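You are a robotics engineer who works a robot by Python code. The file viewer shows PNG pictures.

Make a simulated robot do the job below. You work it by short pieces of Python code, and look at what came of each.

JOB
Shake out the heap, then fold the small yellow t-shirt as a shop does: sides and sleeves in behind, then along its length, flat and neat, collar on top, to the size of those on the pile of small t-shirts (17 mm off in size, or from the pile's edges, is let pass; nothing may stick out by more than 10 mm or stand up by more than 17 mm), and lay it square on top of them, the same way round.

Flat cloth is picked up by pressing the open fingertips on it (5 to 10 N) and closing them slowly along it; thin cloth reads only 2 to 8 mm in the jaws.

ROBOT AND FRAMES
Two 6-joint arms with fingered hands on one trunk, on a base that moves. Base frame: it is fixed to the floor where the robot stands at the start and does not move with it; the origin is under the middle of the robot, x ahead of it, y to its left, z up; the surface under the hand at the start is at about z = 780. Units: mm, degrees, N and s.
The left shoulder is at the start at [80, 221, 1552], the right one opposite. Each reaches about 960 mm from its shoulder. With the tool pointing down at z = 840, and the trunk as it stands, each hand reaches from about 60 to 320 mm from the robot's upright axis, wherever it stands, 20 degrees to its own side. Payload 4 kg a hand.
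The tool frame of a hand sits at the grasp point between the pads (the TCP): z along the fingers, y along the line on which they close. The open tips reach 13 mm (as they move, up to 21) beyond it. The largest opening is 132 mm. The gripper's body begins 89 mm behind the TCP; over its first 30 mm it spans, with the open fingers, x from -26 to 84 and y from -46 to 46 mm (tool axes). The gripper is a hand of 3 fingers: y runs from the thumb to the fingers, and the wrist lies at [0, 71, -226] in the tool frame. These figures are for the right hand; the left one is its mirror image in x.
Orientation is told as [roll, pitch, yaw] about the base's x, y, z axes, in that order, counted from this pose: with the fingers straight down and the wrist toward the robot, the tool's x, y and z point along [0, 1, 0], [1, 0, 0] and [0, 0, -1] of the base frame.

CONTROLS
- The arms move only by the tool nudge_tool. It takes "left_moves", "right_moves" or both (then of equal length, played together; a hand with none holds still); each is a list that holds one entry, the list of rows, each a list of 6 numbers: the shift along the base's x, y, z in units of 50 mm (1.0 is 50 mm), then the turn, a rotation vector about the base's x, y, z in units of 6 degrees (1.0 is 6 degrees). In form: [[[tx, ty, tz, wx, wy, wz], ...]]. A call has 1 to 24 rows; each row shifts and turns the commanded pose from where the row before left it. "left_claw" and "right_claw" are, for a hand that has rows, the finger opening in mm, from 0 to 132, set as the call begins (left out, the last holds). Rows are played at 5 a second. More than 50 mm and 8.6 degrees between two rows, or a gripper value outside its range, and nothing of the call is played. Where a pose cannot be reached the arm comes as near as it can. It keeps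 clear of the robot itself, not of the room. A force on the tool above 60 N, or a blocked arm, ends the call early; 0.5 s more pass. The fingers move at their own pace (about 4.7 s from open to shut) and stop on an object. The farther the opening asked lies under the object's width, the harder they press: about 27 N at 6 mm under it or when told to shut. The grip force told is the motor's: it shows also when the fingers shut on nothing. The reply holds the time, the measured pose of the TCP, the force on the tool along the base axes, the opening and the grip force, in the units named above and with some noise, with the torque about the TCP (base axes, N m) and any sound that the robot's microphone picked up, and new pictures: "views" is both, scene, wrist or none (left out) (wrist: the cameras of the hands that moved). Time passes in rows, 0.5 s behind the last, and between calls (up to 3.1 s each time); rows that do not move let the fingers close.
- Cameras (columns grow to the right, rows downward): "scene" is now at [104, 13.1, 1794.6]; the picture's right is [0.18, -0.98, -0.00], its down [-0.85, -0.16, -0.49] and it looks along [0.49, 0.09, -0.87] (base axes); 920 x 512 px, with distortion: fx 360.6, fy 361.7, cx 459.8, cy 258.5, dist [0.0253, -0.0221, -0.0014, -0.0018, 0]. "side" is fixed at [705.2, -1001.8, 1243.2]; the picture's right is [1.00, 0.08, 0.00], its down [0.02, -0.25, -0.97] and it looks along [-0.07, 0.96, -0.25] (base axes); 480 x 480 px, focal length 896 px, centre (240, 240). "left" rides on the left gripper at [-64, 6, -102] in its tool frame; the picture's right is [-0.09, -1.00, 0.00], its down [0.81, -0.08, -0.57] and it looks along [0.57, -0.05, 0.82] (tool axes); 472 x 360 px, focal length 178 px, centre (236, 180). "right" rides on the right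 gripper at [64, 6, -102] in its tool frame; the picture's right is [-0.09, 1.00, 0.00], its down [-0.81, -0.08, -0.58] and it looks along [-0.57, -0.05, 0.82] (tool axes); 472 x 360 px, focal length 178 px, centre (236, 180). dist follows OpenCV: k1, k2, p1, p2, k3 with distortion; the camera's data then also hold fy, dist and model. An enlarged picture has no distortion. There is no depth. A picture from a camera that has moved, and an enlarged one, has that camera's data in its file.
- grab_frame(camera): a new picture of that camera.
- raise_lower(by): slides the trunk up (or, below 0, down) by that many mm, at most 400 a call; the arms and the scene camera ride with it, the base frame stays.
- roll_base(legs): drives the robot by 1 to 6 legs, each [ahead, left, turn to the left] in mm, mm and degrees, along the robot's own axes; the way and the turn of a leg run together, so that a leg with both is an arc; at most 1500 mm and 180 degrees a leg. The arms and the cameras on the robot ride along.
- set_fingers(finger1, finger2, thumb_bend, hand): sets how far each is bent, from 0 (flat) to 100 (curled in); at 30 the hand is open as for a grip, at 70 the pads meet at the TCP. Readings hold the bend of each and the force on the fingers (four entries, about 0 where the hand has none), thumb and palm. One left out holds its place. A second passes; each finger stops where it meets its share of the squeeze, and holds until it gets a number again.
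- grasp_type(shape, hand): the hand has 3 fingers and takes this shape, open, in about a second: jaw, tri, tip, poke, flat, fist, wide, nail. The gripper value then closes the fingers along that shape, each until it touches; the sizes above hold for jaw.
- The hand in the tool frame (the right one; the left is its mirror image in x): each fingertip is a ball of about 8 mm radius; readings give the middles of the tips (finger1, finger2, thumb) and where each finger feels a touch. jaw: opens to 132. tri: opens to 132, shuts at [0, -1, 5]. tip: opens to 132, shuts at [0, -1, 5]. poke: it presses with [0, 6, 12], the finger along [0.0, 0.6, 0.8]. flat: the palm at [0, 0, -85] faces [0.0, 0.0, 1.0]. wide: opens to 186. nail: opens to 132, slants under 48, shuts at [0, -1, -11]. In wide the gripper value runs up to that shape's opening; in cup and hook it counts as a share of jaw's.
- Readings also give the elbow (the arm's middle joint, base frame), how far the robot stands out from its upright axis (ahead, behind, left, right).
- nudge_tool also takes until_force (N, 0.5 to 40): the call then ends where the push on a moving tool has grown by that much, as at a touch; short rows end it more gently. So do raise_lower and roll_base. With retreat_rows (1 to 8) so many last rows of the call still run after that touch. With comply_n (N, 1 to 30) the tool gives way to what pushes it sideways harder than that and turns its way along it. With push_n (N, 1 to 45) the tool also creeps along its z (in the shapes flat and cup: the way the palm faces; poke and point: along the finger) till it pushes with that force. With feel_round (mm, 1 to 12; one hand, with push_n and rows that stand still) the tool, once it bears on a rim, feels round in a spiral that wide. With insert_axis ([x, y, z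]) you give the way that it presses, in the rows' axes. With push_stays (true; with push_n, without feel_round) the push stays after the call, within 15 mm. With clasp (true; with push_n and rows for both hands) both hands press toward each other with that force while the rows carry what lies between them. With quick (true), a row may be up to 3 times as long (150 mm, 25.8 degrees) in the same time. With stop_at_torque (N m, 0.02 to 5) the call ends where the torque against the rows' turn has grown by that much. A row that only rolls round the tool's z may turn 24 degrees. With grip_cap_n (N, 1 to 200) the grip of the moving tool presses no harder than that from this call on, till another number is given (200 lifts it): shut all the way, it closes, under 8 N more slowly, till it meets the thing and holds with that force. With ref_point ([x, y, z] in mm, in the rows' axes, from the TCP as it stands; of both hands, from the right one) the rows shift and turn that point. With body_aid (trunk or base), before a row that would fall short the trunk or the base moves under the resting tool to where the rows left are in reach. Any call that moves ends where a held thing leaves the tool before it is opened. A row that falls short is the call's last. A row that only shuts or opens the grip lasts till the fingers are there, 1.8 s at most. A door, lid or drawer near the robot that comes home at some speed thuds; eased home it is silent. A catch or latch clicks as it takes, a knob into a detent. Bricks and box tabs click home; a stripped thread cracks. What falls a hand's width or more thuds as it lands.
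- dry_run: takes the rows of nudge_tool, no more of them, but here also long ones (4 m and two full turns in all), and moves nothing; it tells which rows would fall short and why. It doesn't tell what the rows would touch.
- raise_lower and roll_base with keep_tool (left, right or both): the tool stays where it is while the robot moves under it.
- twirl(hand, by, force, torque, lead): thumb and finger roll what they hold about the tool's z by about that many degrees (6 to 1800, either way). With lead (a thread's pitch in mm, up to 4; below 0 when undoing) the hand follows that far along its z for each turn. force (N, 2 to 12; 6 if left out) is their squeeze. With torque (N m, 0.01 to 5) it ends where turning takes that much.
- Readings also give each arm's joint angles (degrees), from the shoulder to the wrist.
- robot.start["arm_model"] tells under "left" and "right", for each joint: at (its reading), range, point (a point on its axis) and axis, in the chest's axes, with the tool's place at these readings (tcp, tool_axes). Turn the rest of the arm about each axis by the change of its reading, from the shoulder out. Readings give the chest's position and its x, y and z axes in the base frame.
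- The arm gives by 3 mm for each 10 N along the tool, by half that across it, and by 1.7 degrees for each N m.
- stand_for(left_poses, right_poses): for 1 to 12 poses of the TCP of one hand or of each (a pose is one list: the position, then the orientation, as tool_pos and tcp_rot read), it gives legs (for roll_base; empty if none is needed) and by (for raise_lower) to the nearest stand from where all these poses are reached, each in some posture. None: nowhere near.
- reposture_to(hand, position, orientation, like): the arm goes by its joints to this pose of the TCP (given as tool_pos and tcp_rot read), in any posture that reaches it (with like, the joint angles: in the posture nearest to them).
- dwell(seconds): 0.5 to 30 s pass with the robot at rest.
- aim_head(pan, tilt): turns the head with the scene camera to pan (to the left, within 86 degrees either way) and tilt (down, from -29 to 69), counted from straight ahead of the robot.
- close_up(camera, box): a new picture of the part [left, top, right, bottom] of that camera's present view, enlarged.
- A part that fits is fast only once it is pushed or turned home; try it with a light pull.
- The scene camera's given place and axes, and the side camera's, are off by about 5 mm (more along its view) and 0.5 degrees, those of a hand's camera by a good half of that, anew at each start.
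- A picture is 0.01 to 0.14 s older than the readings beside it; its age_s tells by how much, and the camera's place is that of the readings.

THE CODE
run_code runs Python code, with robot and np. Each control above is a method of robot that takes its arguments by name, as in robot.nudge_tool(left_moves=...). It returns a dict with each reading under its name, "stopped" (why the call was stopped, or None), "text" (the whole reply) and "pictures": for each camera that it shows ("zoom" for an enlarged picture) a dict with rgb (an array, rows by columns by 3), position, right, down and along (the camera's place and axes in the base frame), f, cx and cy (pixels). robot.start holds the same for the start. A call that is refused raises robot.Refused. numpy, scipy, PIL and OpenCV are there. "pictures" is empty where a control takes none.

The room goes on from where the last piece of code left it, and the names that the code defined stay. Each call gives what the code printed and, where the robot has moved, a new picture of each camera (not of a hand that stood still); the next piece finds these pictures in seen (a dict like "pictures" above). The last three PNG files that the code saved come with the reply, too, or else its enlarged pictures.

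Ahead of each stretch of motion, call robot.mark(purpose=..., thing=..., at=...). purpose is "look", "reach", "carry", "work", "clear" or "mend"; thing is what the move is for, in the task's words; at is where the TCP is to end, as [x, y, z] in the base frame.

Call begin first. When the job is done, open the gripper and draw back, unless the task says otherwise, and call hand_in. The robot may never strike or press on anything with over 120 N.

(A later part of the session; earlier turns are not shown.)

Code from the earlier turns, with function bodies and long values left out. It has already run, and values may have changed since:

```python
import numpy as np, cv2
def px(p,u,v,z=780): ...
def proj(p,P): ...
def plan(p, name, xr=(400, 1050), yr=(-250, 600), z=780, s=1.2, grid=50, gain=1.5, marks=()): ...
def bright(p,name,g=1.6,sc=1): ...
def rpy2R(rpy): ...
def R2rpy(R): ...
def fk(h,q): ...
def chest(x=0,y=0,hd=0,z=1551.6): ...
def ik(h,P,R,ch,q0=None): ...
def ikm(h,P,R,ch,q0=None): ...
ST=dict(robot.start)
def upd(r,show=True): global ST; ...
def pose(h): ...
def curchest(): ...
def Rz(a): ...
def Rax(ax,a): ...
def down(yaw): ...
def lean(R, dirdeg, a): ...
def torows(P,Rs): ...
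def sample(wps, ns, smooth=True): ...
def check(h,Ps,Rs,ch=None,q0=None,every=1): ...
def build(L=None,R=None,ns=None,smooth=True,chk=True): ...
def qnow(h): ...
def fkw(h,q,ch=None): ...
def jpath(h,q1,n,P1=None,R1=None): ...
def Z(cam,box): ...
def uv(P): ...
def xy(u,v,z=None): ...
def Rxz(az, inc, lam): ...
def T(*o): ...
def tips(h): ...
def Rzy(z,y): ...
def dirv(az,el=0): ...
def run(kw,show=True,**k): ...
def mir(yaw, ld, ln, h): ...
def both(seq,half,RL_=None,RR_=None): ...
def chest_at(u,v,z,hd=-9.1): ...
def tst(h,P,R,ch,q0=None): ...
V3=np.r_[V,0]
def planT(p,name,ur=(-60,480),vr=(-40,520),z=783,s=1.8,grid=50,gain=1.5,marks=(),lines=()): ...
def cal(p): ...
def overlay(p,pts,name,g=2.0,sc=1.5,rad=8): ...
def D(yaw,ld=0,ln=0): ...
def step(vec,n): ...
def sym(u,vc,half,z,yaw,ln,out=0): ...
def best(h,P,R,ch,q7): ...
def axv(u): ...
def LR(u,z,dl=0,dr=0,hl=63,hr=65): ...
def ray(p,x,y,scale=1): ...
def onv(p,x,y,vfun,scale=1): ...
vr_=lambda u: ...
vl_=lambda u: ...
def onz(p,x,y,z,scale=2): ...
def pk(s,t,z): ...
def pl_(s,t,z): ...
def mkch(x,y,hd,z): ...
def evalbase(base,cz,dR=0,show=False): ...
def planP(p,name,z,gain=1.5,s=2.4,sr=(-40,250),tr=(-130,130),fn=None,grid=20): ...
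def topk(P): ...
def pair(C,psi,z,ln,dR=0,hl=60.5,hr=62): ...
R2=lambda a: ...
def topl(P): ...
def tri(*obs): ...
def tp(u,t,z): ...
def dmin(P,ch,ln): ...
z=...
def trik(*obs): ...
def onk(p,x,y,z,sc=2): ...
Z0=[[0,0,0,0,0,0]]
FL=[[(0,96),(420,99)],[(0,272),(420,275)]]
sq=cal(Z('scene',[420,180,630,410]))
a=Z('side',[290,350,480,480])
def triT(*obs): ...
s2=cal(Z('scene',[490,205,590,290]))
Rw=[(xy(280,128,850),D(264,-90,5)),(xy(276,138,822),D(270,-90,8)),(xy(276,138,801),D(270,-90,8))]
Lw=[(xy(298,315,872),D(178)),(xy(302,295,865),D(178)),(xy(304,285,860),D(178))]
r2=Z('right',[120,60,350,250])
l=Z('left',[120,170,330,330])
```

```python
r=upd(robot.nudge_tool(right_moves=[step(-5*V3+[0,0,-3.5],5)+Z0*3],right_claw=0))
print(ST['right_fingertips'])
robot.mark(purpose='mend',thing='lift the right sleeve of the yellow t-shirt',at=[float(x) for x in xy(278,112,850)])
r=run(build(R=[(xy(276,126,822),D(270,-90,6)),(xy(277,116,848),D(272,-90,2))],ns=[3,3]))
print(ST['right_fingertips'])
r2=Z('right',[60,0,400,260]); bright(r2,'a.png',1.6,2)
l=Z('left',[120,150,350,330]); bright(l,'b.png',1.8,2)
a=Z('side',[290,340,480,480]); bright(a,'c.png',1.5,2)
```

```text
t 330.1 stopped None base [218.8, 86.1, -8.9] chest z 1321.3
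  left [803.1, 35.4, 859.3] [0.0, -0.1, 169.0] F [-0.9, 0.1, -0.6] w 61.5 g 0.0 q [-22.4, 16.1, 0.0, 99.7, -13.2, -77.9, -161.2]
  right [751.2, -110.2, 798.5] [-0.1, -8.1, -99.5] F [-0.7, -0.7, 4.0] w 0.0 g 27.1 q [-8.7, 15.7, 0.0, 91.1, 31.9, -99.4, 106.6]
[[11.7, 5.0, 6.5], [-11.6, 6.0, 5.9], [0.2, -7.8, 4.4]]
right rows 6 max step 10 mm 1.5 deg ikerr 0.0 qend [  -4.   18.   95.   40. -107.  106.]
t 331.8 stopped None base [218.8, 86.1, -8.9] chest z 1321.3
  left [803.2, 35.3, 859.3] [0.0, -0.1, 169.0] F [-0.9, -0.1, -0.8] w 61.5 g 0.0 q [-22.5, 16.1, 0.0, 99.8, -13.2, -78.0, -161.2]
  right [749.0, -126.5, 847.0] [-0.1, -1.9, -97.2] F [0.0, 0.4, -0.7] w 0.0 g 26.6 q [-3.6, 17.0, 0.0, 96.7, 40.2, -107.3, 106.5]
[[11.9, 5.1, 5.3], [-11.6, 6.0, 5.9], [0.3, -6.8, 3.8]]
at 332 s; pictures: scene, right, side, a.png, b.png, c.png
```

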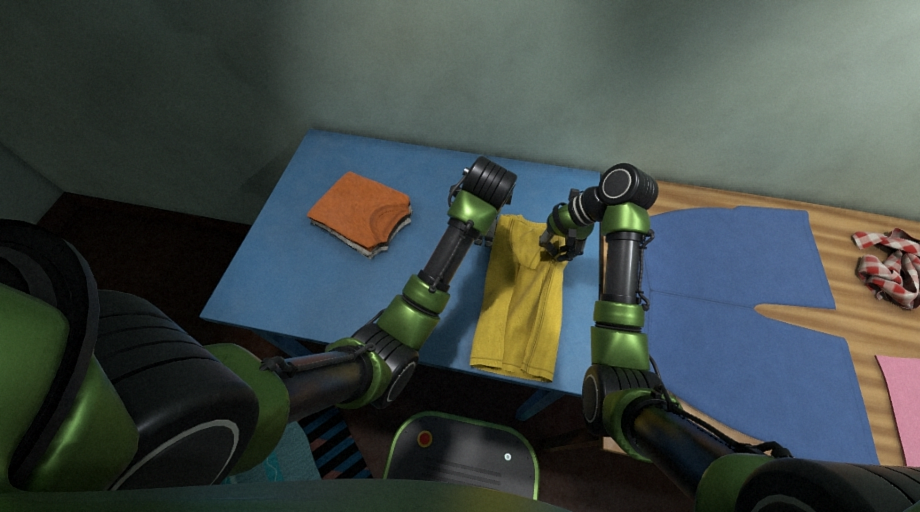

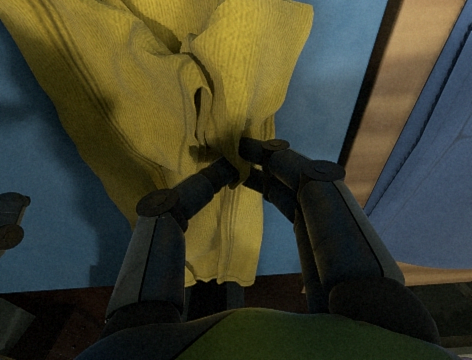

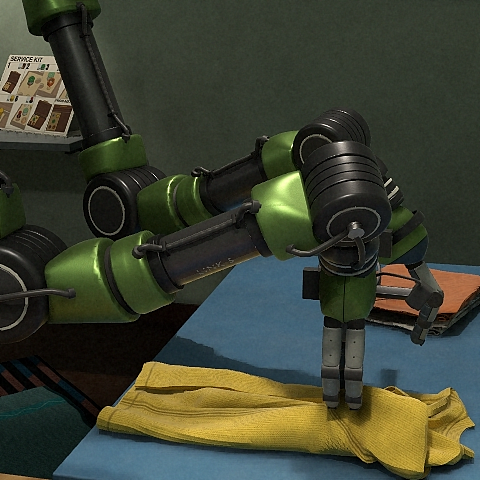

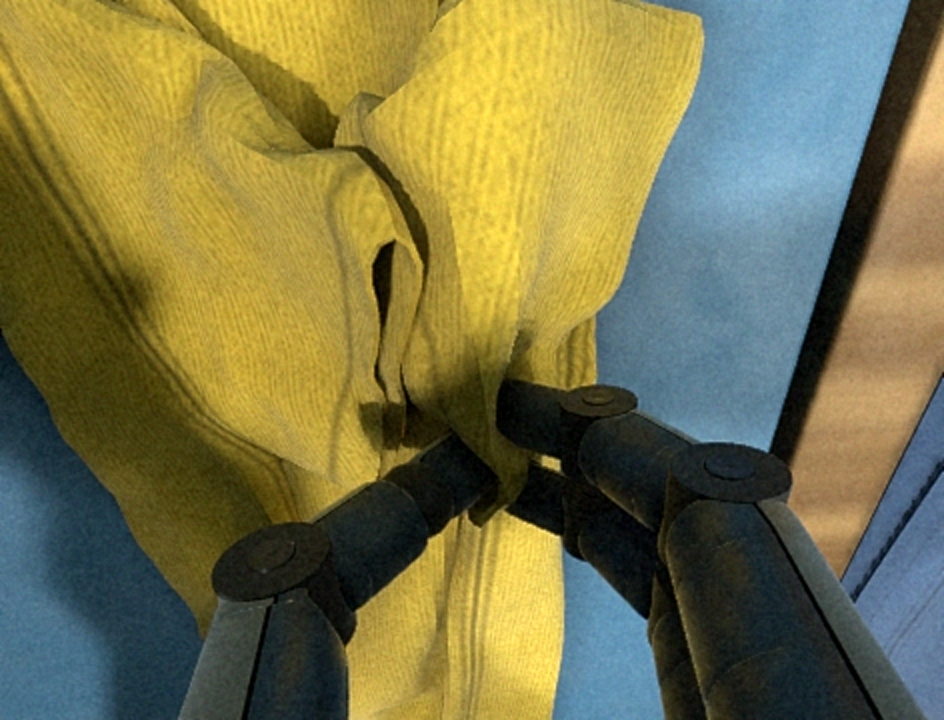

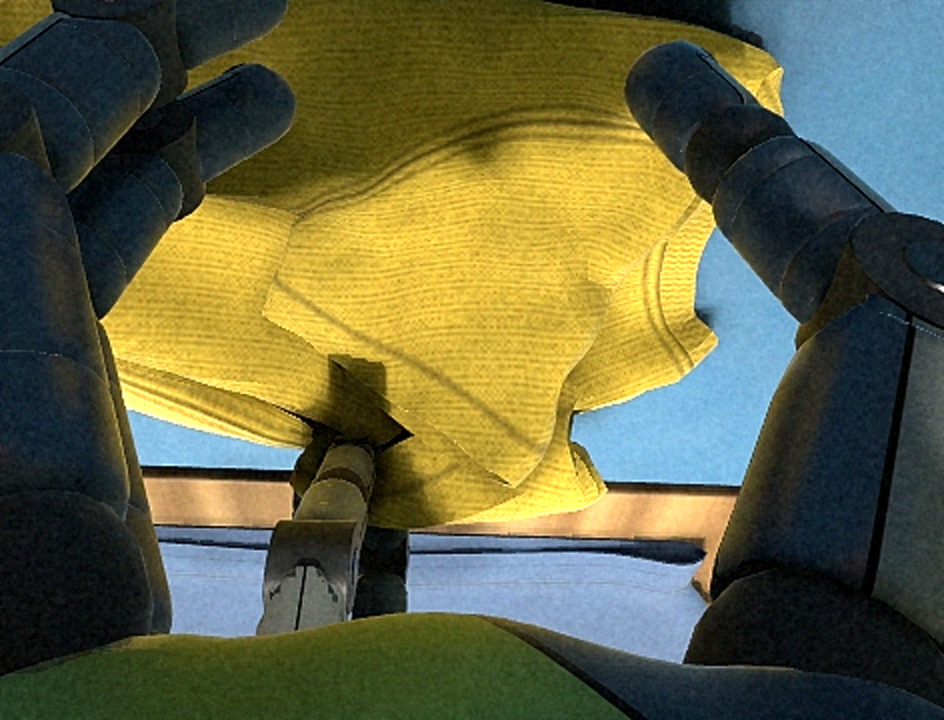

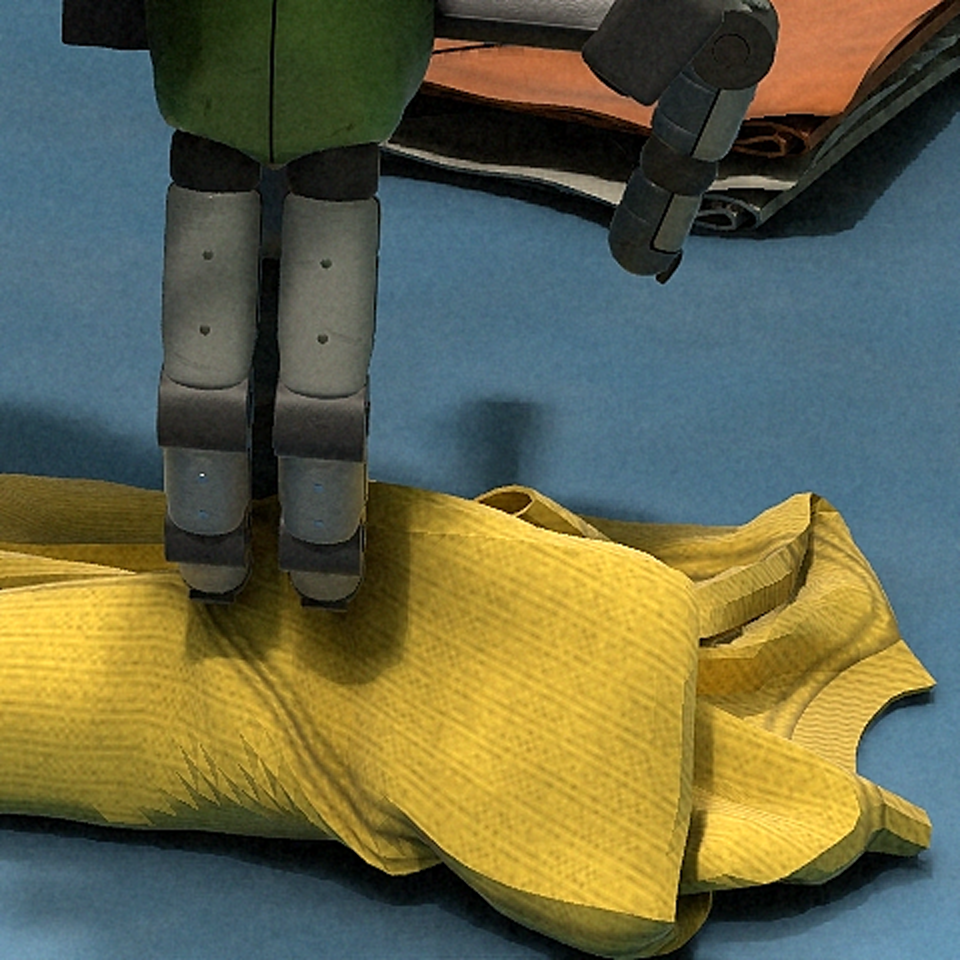

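```python
sq=cal(Z('scene',[420,180,630,410])); planT(sq,'a.png',ur=(-60,460),vr=(-10,400),z=787,s=2.0,gain=1.3,lines=FL)
l=Z('left',[150,200,280,320]); bright(l,'b.png',2.6,2)
```

```text
at 332 s; pictures: a.png, b.png
```

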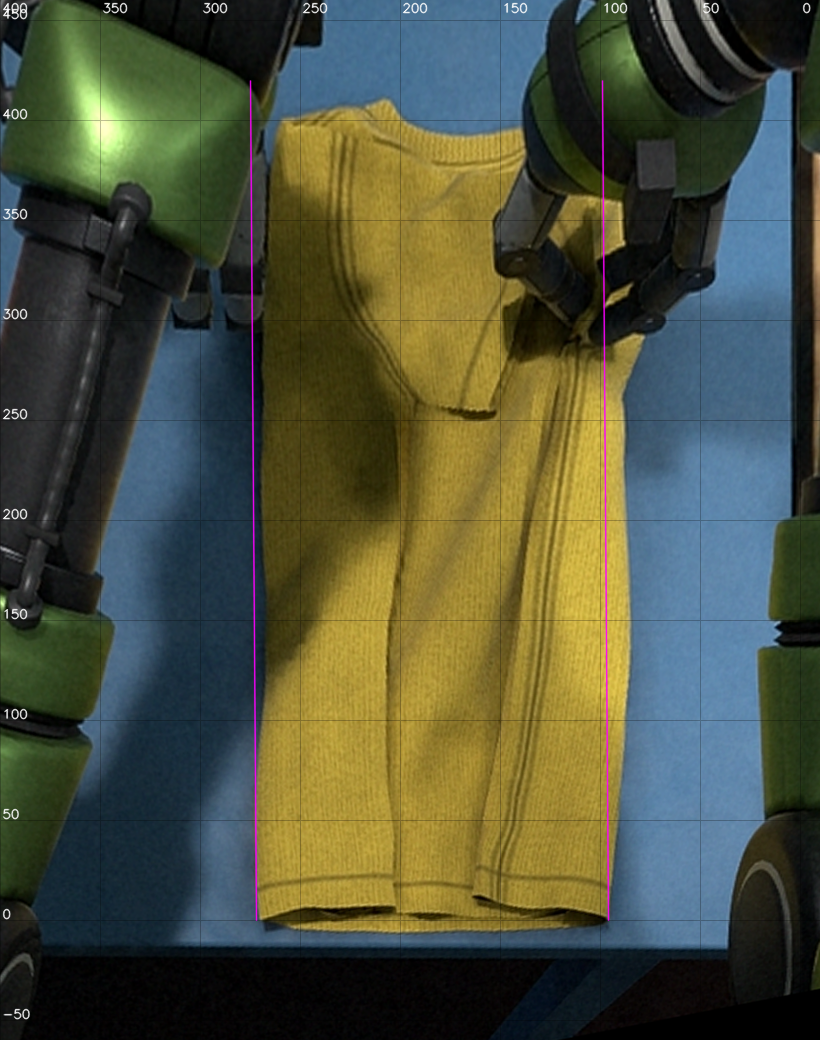

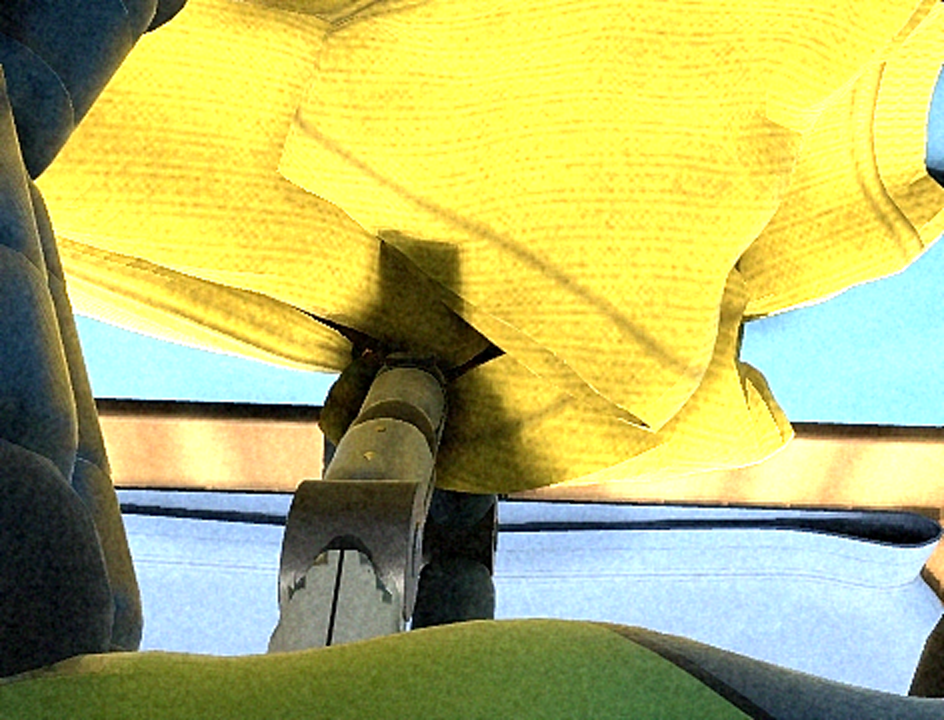

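```python
print(pose('left'),pose('right'))
p=cal(Z('scene',[420,180,630,410]))
planT(p,'a.png',ur=(-60,460),vr=(-10,400),z=787,s=2.0,gain=1.3,lines=FL)
from PIL import Image
q=robot.grab_frame(camera='right')['pictures']['right']; Image.fromarray(q['rgb']).resize((944,720)).save('b.png')
q=robot.grab_frame(camera='left')['pictures']['left']; Image.fromarray(q['rgb']).resize((944,720)).save('c.png')
```

```text
(array([803.2,  35.3, 859.3]), array([[-0.2, -1. , -0. ],
       [-1. ,  0.2,  0. ],
       [ 0. ,  0. , -1. ]])) (array([ 749. , -126.5,  847. ]), array([[ 1. , -0.1, -0. ],
       [-0.1, -1. , -0. ],
       [-0. ,  0. , -1. ]]))
at 332 s; pictures: a.png, b.png, c.png
```

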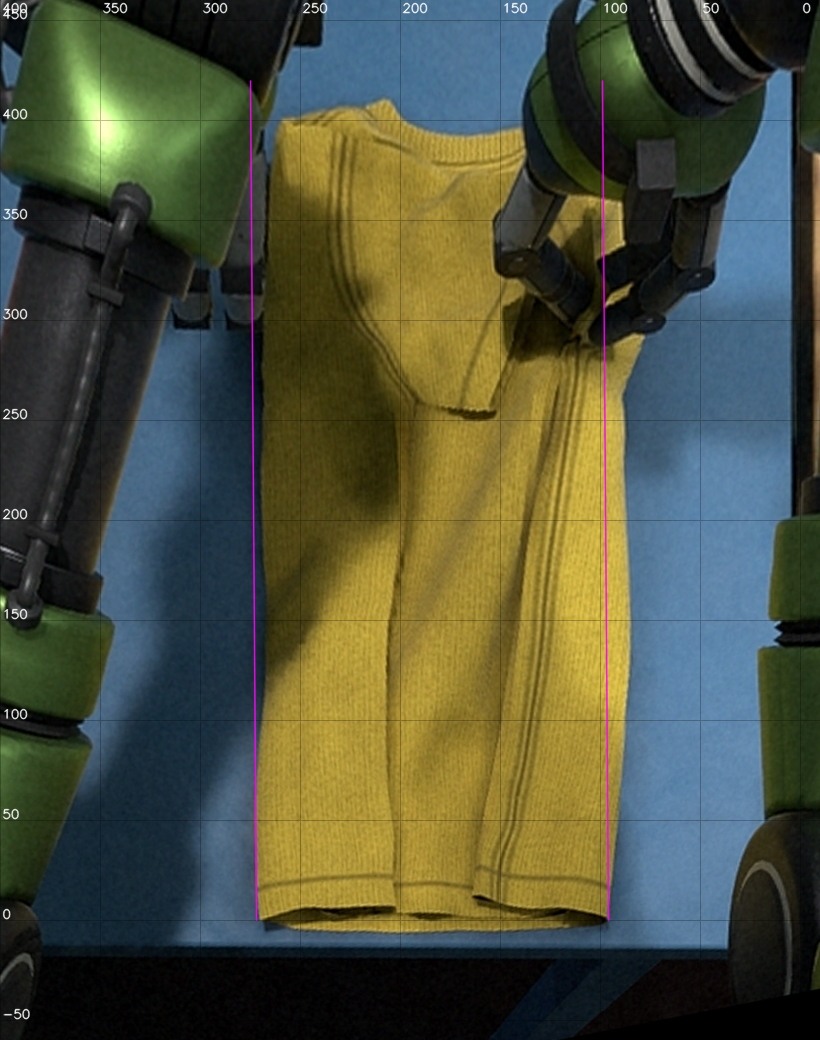

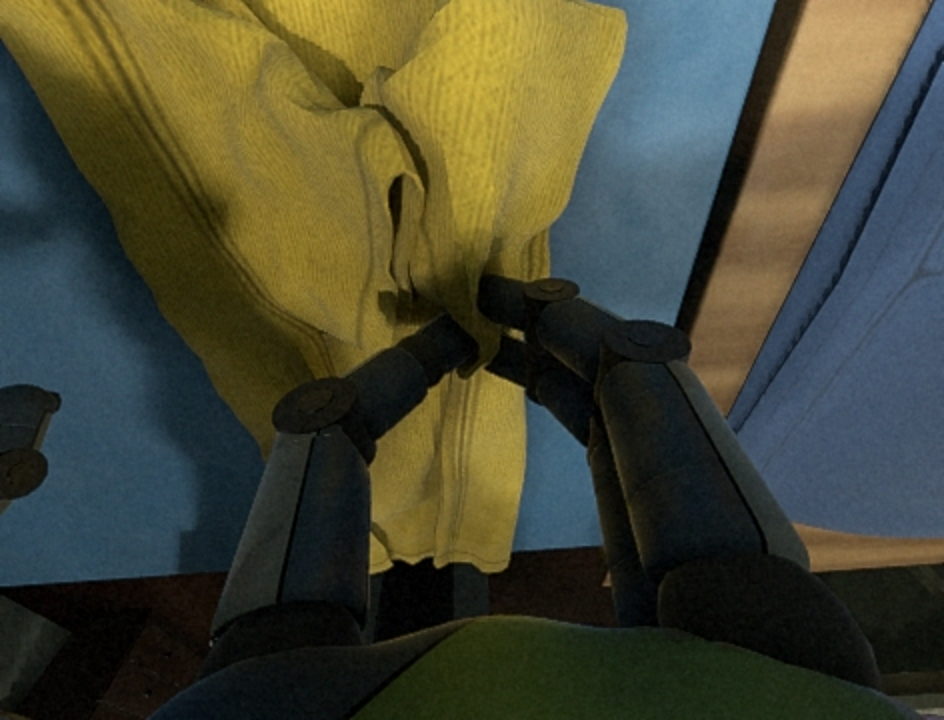

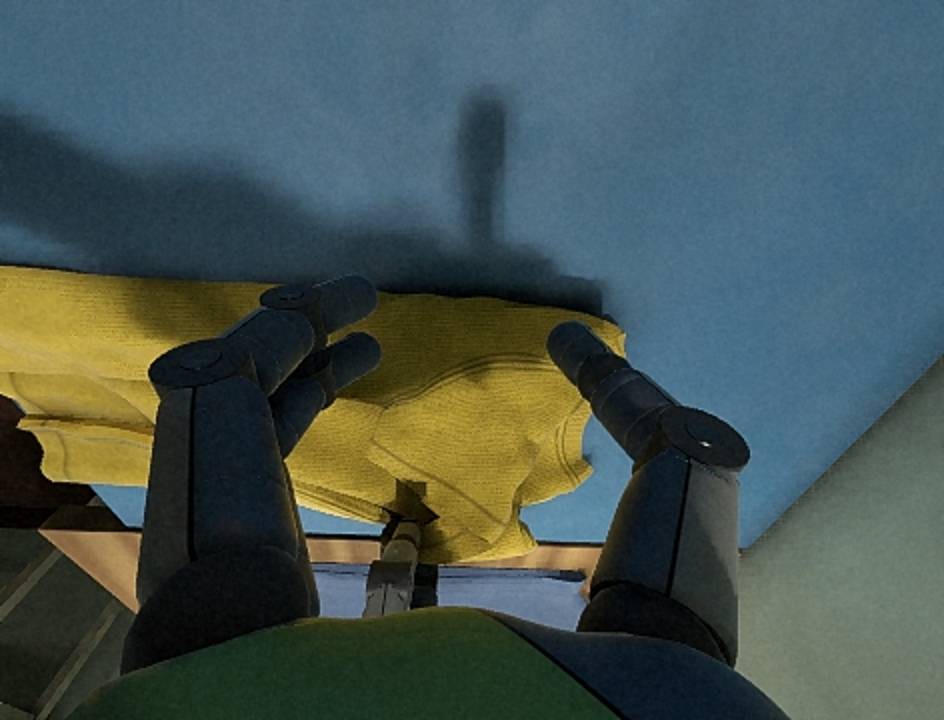

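```python
q=robot.grab_frame(camera='side')['pictures']['side']; 
c=proj(q,np.array([xy(277,150,800)]))[0]; print(c)
z=Z('side',[int(c[0]-120),int(c[1]-100),int(c[0]+120),int(c[1]+60)]); Image.fromarray(np.clip(z['rgb']*1.3,0,255).astype(np.uint8)).save('a.png')
z=Z('right',[90,0,350,200]); Image.fromarray(np.clip(z['rgb']*1.5,0,255).astype(np.uint8)).save('b.png')
z=Z('left',[130,120,340,300]); Image.fromarray(np.clip(z['rgb']*1.5,0,255).astype(np.uint8)).save('c.png')
print([ (uv(t),t[2]) for t in tips('right')],ST['right_opening'] if 'right_opening' in ST else [k for k in ST])
```

```text
[348.6 423.4]
Traceback (most recent call last):
  File "code148", line 3, in <module>
    z=Z('side',[int(c[0]-120),int(c[1]-100),int(c[0]+120),int(c[1]+60)]); Image.fromarray(np.clip(z['rgb']*1.3,0,255).astype(np.uint8)).save('a.png')
  File "code10", line 2, in Z
    def Z(cam,box): return robot.close_up(camera=cam,box=box)['pictures']['zoom']
                           ~~~~~~~~~~~~~~^^^^^^^^^^^^^^^^^^^^
Refused: 483 is not a number from 0 to 480
at 332 s; pictures: none, as the robot has not moved
```

```python
z=Z('side',[220,340,470,480]); Image.fromarray(np.clip(z['rgb']*1.3,0,255).astype(np.uint8)).save('a.png')
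z=Z('right',[90,0,350,200]); Image.fromarray(np.clip(z['rgb']*1.5,0,255).astype(np.uint8)).save('b.png')
z=Z('left',[130,120,340,300]); Image.fromarray(np.clip(z['rgb']*1.5,0,255).astype(np.uint8)).save('c.png')
print([ (uv(t),t[2]) for t in tips('right')],[k for k in ST])
```

```text
[(array([288.9, 111.6]), np.float64(841.8512553443467)), (array([265.5, 109.8]), np.float64(841.3224184557673)), (array([276.9, 123.1]), np.float64(842.9761164402832))] ['stopped', 'text', 'clock', 'left_tool_pos', 'left_tcp_rot', 'left_contact_force', 'left_torque', 'left_width', 'left_grasp_force', 'left_shape', 'left_bend', 'left_finger forces', 'left_fingertips', 'left_joint angles', 'left_elbow', 'right_tool_pos', 'right_tcp_rot', 'right_contact_force', 'right_torque', 'right_width', 'right_grasp_force', 'right_shape', 'right_bend', 'right_finger forces', 'right_fingertips', 'right_joint angles', 'right_elbow', 'trunk travel left (down, up)', 'robot x, y, heading', 'stands out', 'chest position', 'chest axes', 'head pan, tilt', 'pictures', 'arm_model', "left joints allow a turn about the tool's z of", "right joints allow a turn about the tool's z of", 'stopped in row 6 (left hand)', 'left_mean force', 'right_mean force', 'right_touch', 'left_touch', 'cut short', 'stopped in row 5 (right hand)']
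at 332 s; pictures: a.png, b.png, c.png
```

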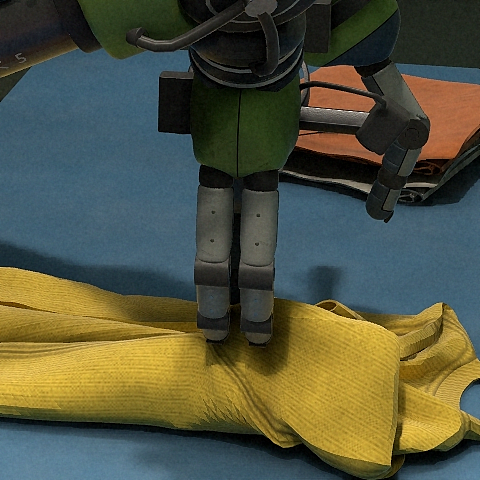

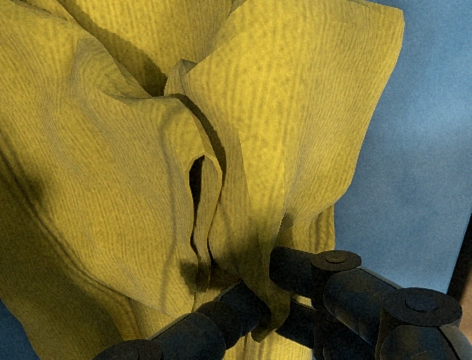

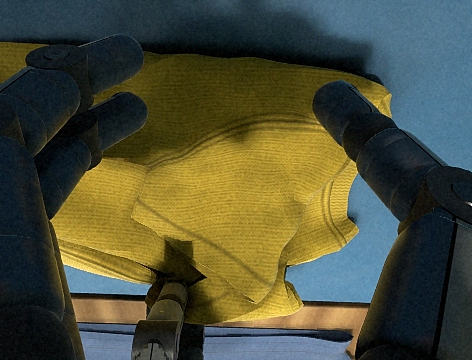

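```python
for h in('left','right'): print(h,ST[h+'_width'],ST[h+'_fingertips'],ST[h+'_joint angles'],ST[h+'_contact_force'],ST[h+'_grasp_force'])
kw=build(L=[(xy(322,243,830),D(178)),(xy(322,243,808),D(178))],ns=[5,3])
print(robot.dry_run(**kw)['text'])
```

```text
left 61.5 [[-12.6, 38.6, 5.1], [11.7, 38.2, 5.9], [-0.5, -39.6, 4.6]] [-22.5, 16.1, 0.0, 99.8, -13.2, -78.0, -161.2] [-0.9, -0.1, -0.8] 0.0
right 0.0 [[11.9, 5.1, 5.3], [-11.6, 6.0, 5.9], [0.3, -6.8, 3.8]] [-3.6, 17.0, 0.0, 96.7, 40.2, -107.3, 106.5] [0.0, 0.4, -0.7] 26.6
left rows 8 max step 15 mm 0.1 deg ikerr 0.0 qend [ -26.   20.   85.  -16.  -68. -156.]
every row is in reach
left fingertips at the last pose, as now bent (base frame): [[778.0, 11.0, 803.0], [773.0, -12.0, 803.0], [853.0, -16.0, 805.0]]
at 332 s; pictures: scene, side
```

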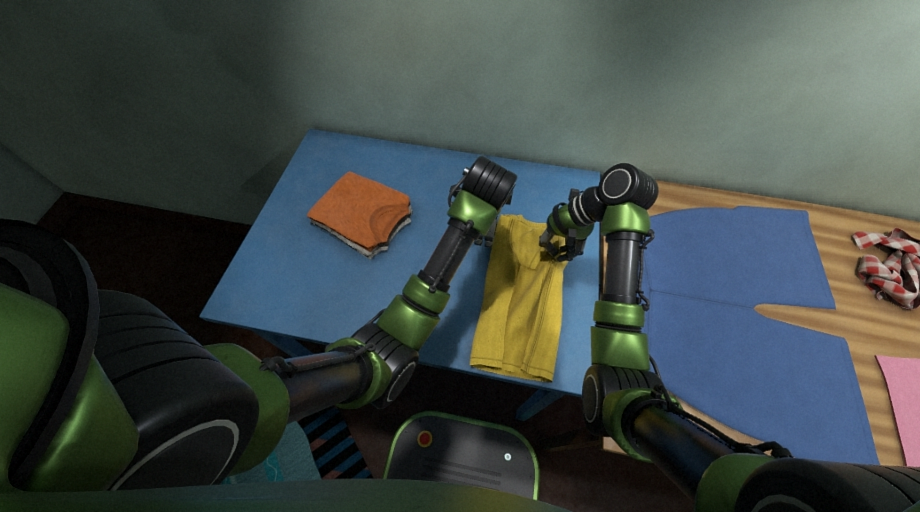

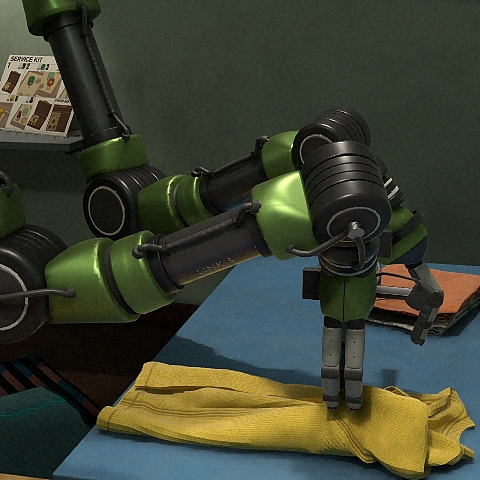

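```python
robot.mark(purpose='mend',thing='left half of the yellow t-shirt',at=[float(x) for x in xy(318,243,797)])
kw=build(L=[(xy(318,244,832),D(178)),(xy(318,243,806),D(178))],ns=[5,3])
r=run(kw,left_claw=104)
r=upd(robot.nudge_tool(left_moves=[step([0,0,-14],7)],until_force=3.5))
```

```text
left rows 8 max step 14 mm 0.1 deg ikerr 0.0 qend [ -26.   19.   86.  -16.  -68. -155.]
t 334.4 stopped None base [218.8, 86.1, -8.9] chest z 1321.3
  left [810.1, -7.7, 806.7] [-0.2, 0.2, 169.0] F [-0.4, -0.4, -0.8] w 105.2 g 0.1 q [-26.4, 18.3, 0.0, 87.5, -16.8, -68.9, -154.8]
  right [748.6, -126.3, 847.0] [0.3, -1.8, -97.2] F [0.1, 0.2, -0.5] w 0.0 g 26.8 q [-3.7, 16.7, 0.0, 97.1, 40.2, -107.0, 106.3]
t 336.4 stopped stopped in row 7 (left hand): the force on the tool changed by as much as was asked; the commanded pose now lies on the row's line, as far along as the tool got base [218.8, 86.1, -8.9] chest z 1321.3
  left [809.9, -8.0, 797.2] [-0.2, 0.2, 168.5] F [-0.2, -0.7, 1.0] w 104.4 g 0.1 q [-26.4, 18.0, 0.0, 86.2, -16.6, -67.4, -154.9]
  right [748.7, -126.3, 846.9] [0.3, -1.8, -97.2] F [0.2, 0.1, -0.2] w 0.0 g 26.5 q [-3.7, 16.7, 0.0, 97.1, 40.2, -107.0, 106.3]
at 336 s; pictures: scene, left, side
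```

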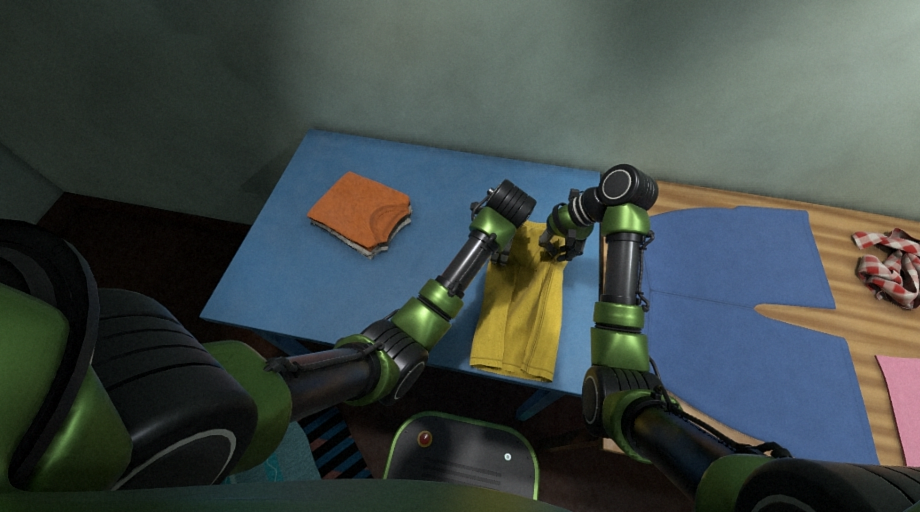

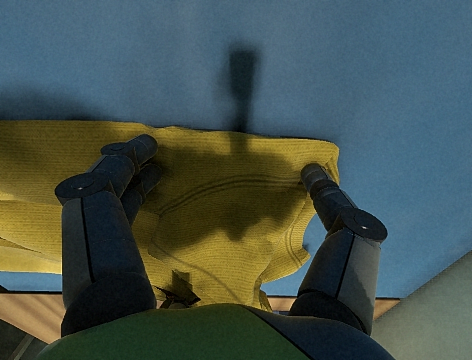

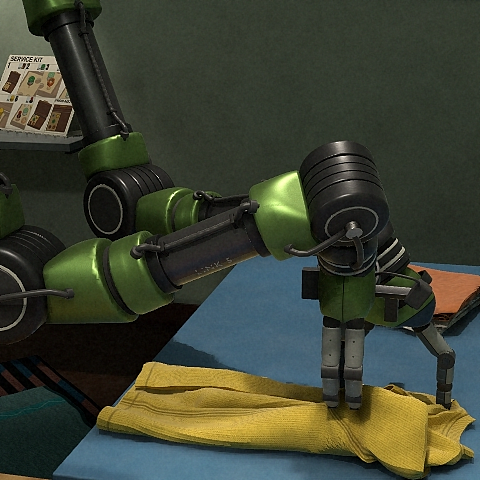

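```python
PL,RL=pose('left')
kw=build(L=[(xy(318,243,795.3),D(178)),(xy(319,252,795.3),D(178)),(xy(321,266,795.3),D(178))],
         R=[(xy(277,119,840),D(272,-90,2)),(xy(276,126,820),D(272,-90,2)),(xy(276,131,804),D(272,-90,2))],ns=[2,4,5])
r=run(kw)
p=cal(Z('scene',[420,180,630,410]))
planT(p,'a.png',ur=(-60,460),vr=(-10,400),z=787,s=2.0,gain=1.3,lines=FL)
z=Z('side',[220,340,480,480]); Image.fromarray(np.clip(z['rgb']*1.3,0,255).astype(np.uint8)).resize((960,960*z['rgb'].shape[0]//z['rgb'].shape[1])).save('b.png')
```

```text
left rows 11 max step 3 mm 0.2 deg ikerr 0.0 qend [ -23.   18.   86.  -15.  -66. -158.]
right rows 11 max step 6 mm 0.2 deg ikerr 0.0 qend [  -5.   16.   90.   39. -101.  103.]
t 339.4 stopped None base [218.8, 86.1, -8.9] chest z 1321.3
  left [816.2, 12.8, 796.3] [0.0, -0.1, 169.0] F [-2.2, -1.6, 3.8] w 104.0 g 0.1 q [-23.9, 17.2, 0.0, 87.2, -15.1, -67.3, -157.0]
  right [750.0, -111.8, 804.9] [-0.2, -1.9, -97.1] F [0.1, -0.1, 0.8] w 0.0 g 26.9 q [-5.5, 15.6, 0.0, 91.4, 38.8, -101.2, 103.5]
at 340 s; pictures: scene, right, left, side, a.png, b.png
```

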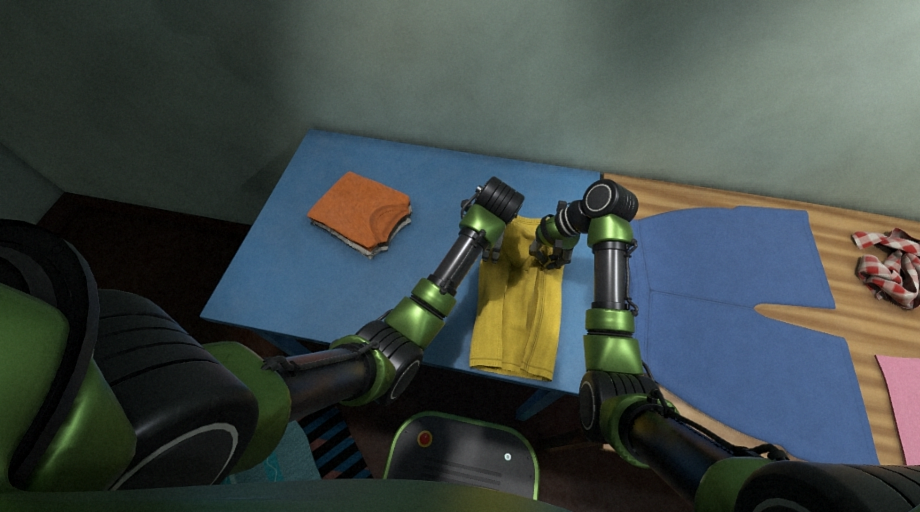

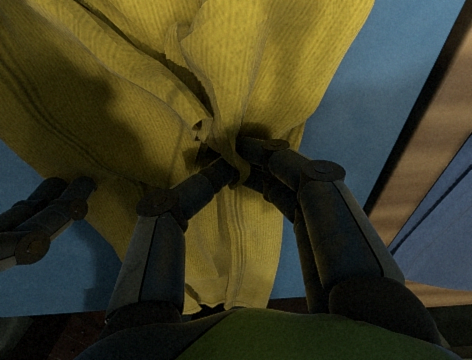

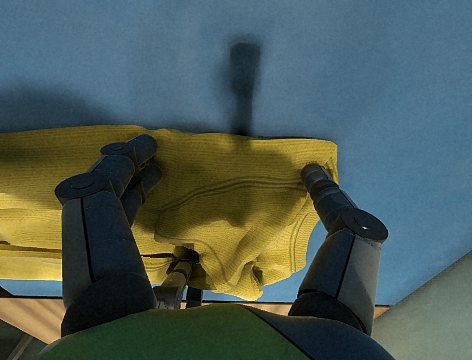

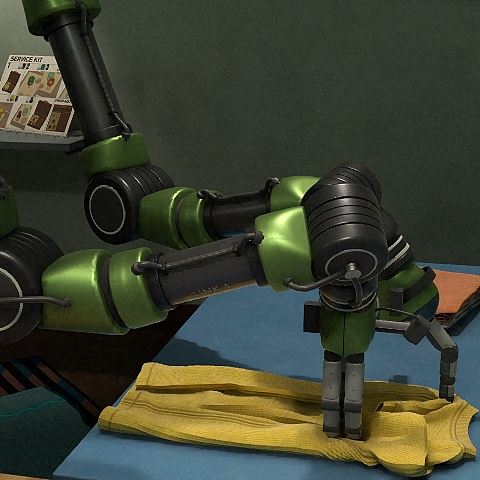

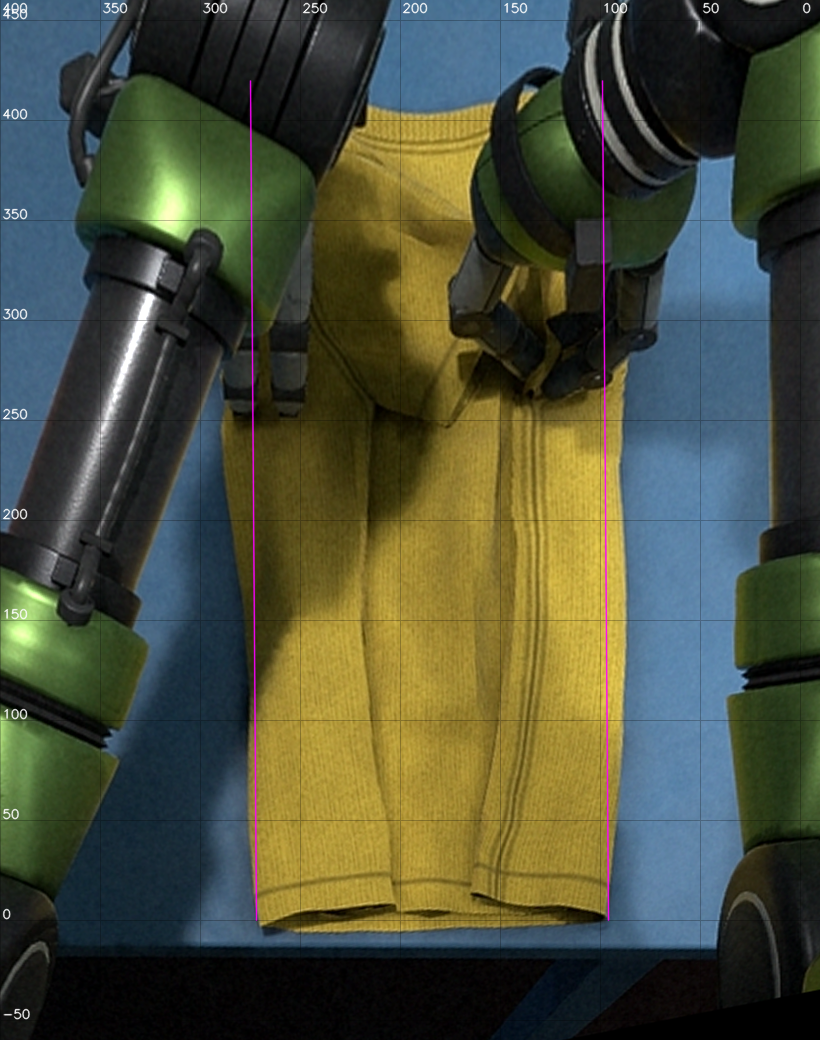

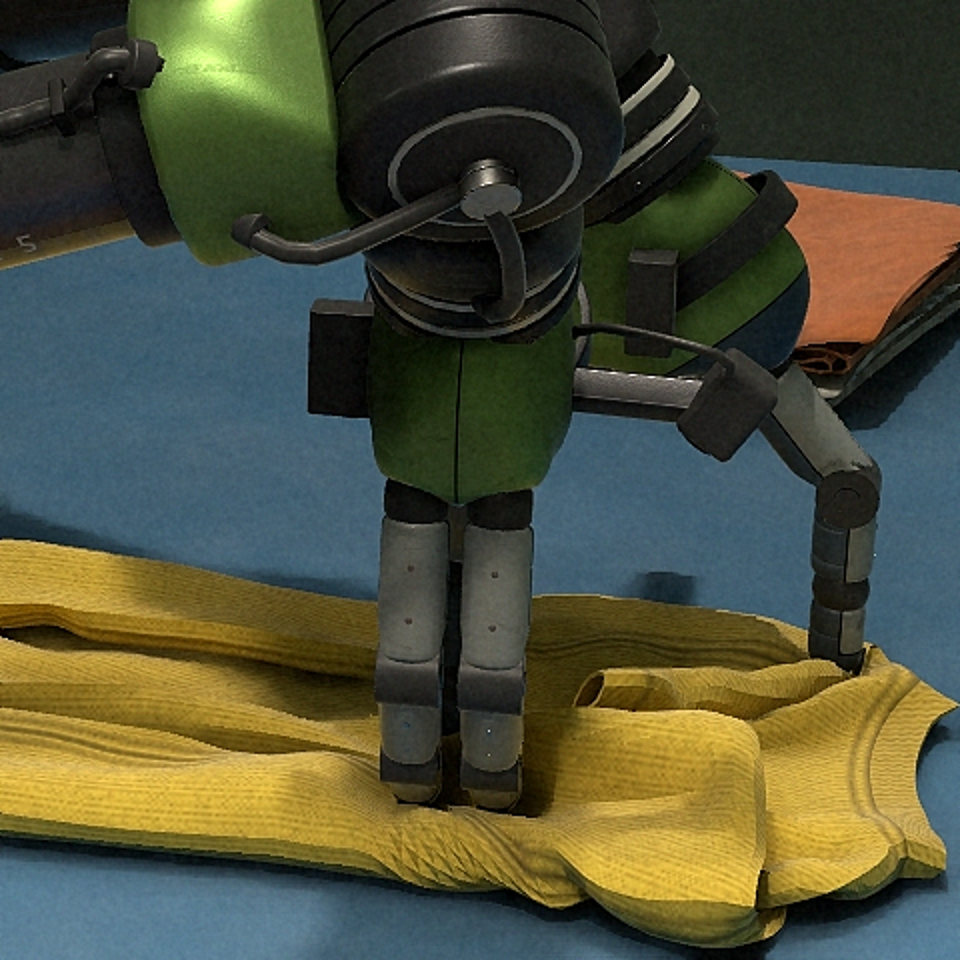

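```python
robot.mark(purpose='clear',thing='right cuff and back panel',at=[float(x) for x in xy(285,125,860)])
kw=build(R=[(xy(276,135,805),D(272,-90,2)),(xy(276,139,807),D(272,-90,2)),(xy(278,136,830),D(272,-90,2)),(xy(285,125,862),D(272,-90,2))],ns=[3,3,3,3])
r=run(kw,right_claw=50)
def looks():
    p=cal(Z('scene',[420,180,630,410]))
    planT(p,'a.png',ur=(-60,460),vr=(-10,400),z=787,s=2.0,gain=1.3,lines=FL)
    z=Z('side',[240,350,480,480]); Image.fromarray(np.clip(z['rgb']*1.3,0,255).astype(np.uint8)).resize((960,960*z['rgb'].shape[0]//z['rgb'].shape[1])).save('b.png')
    return p
p=looks()
q=robot.grab_frame(camera='right')['pictures']['right']
planT(q,'c.png',ur=(150,460),vr=(20,340),z=792,s=2.6,gain=1.5,lines=FL);
```

```text
right rows 12 max step 13 mm 0.1 deg ikerr 0.0 qend [  -5.   20.   95.   40. -108.  108.]
t 343.9 stopped None base [218.8, 86.1, -8.9] chest z 1321.3
  left [816.3, 13.1, 796.2] [-0.1, -0.1, 169.0] F [-2.3, -1.3, 4.0] w 103.9 g 0.0 q [-23.9, 17.2, 0.0, 87.2, -15.1, -67.3, -157.0]
  right [758.8, -119.3, 861.2] [0.2, -2.2, -97.6] F [-0.2, -0.2, -0.5] w 50.5 g 0.1 q [-4.8, 18.9, 0.0, 96.5, 39.8, -107.5, 108.5]
at 344 s; pictures: scene, right, side, a.png, b.png, c.png
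```

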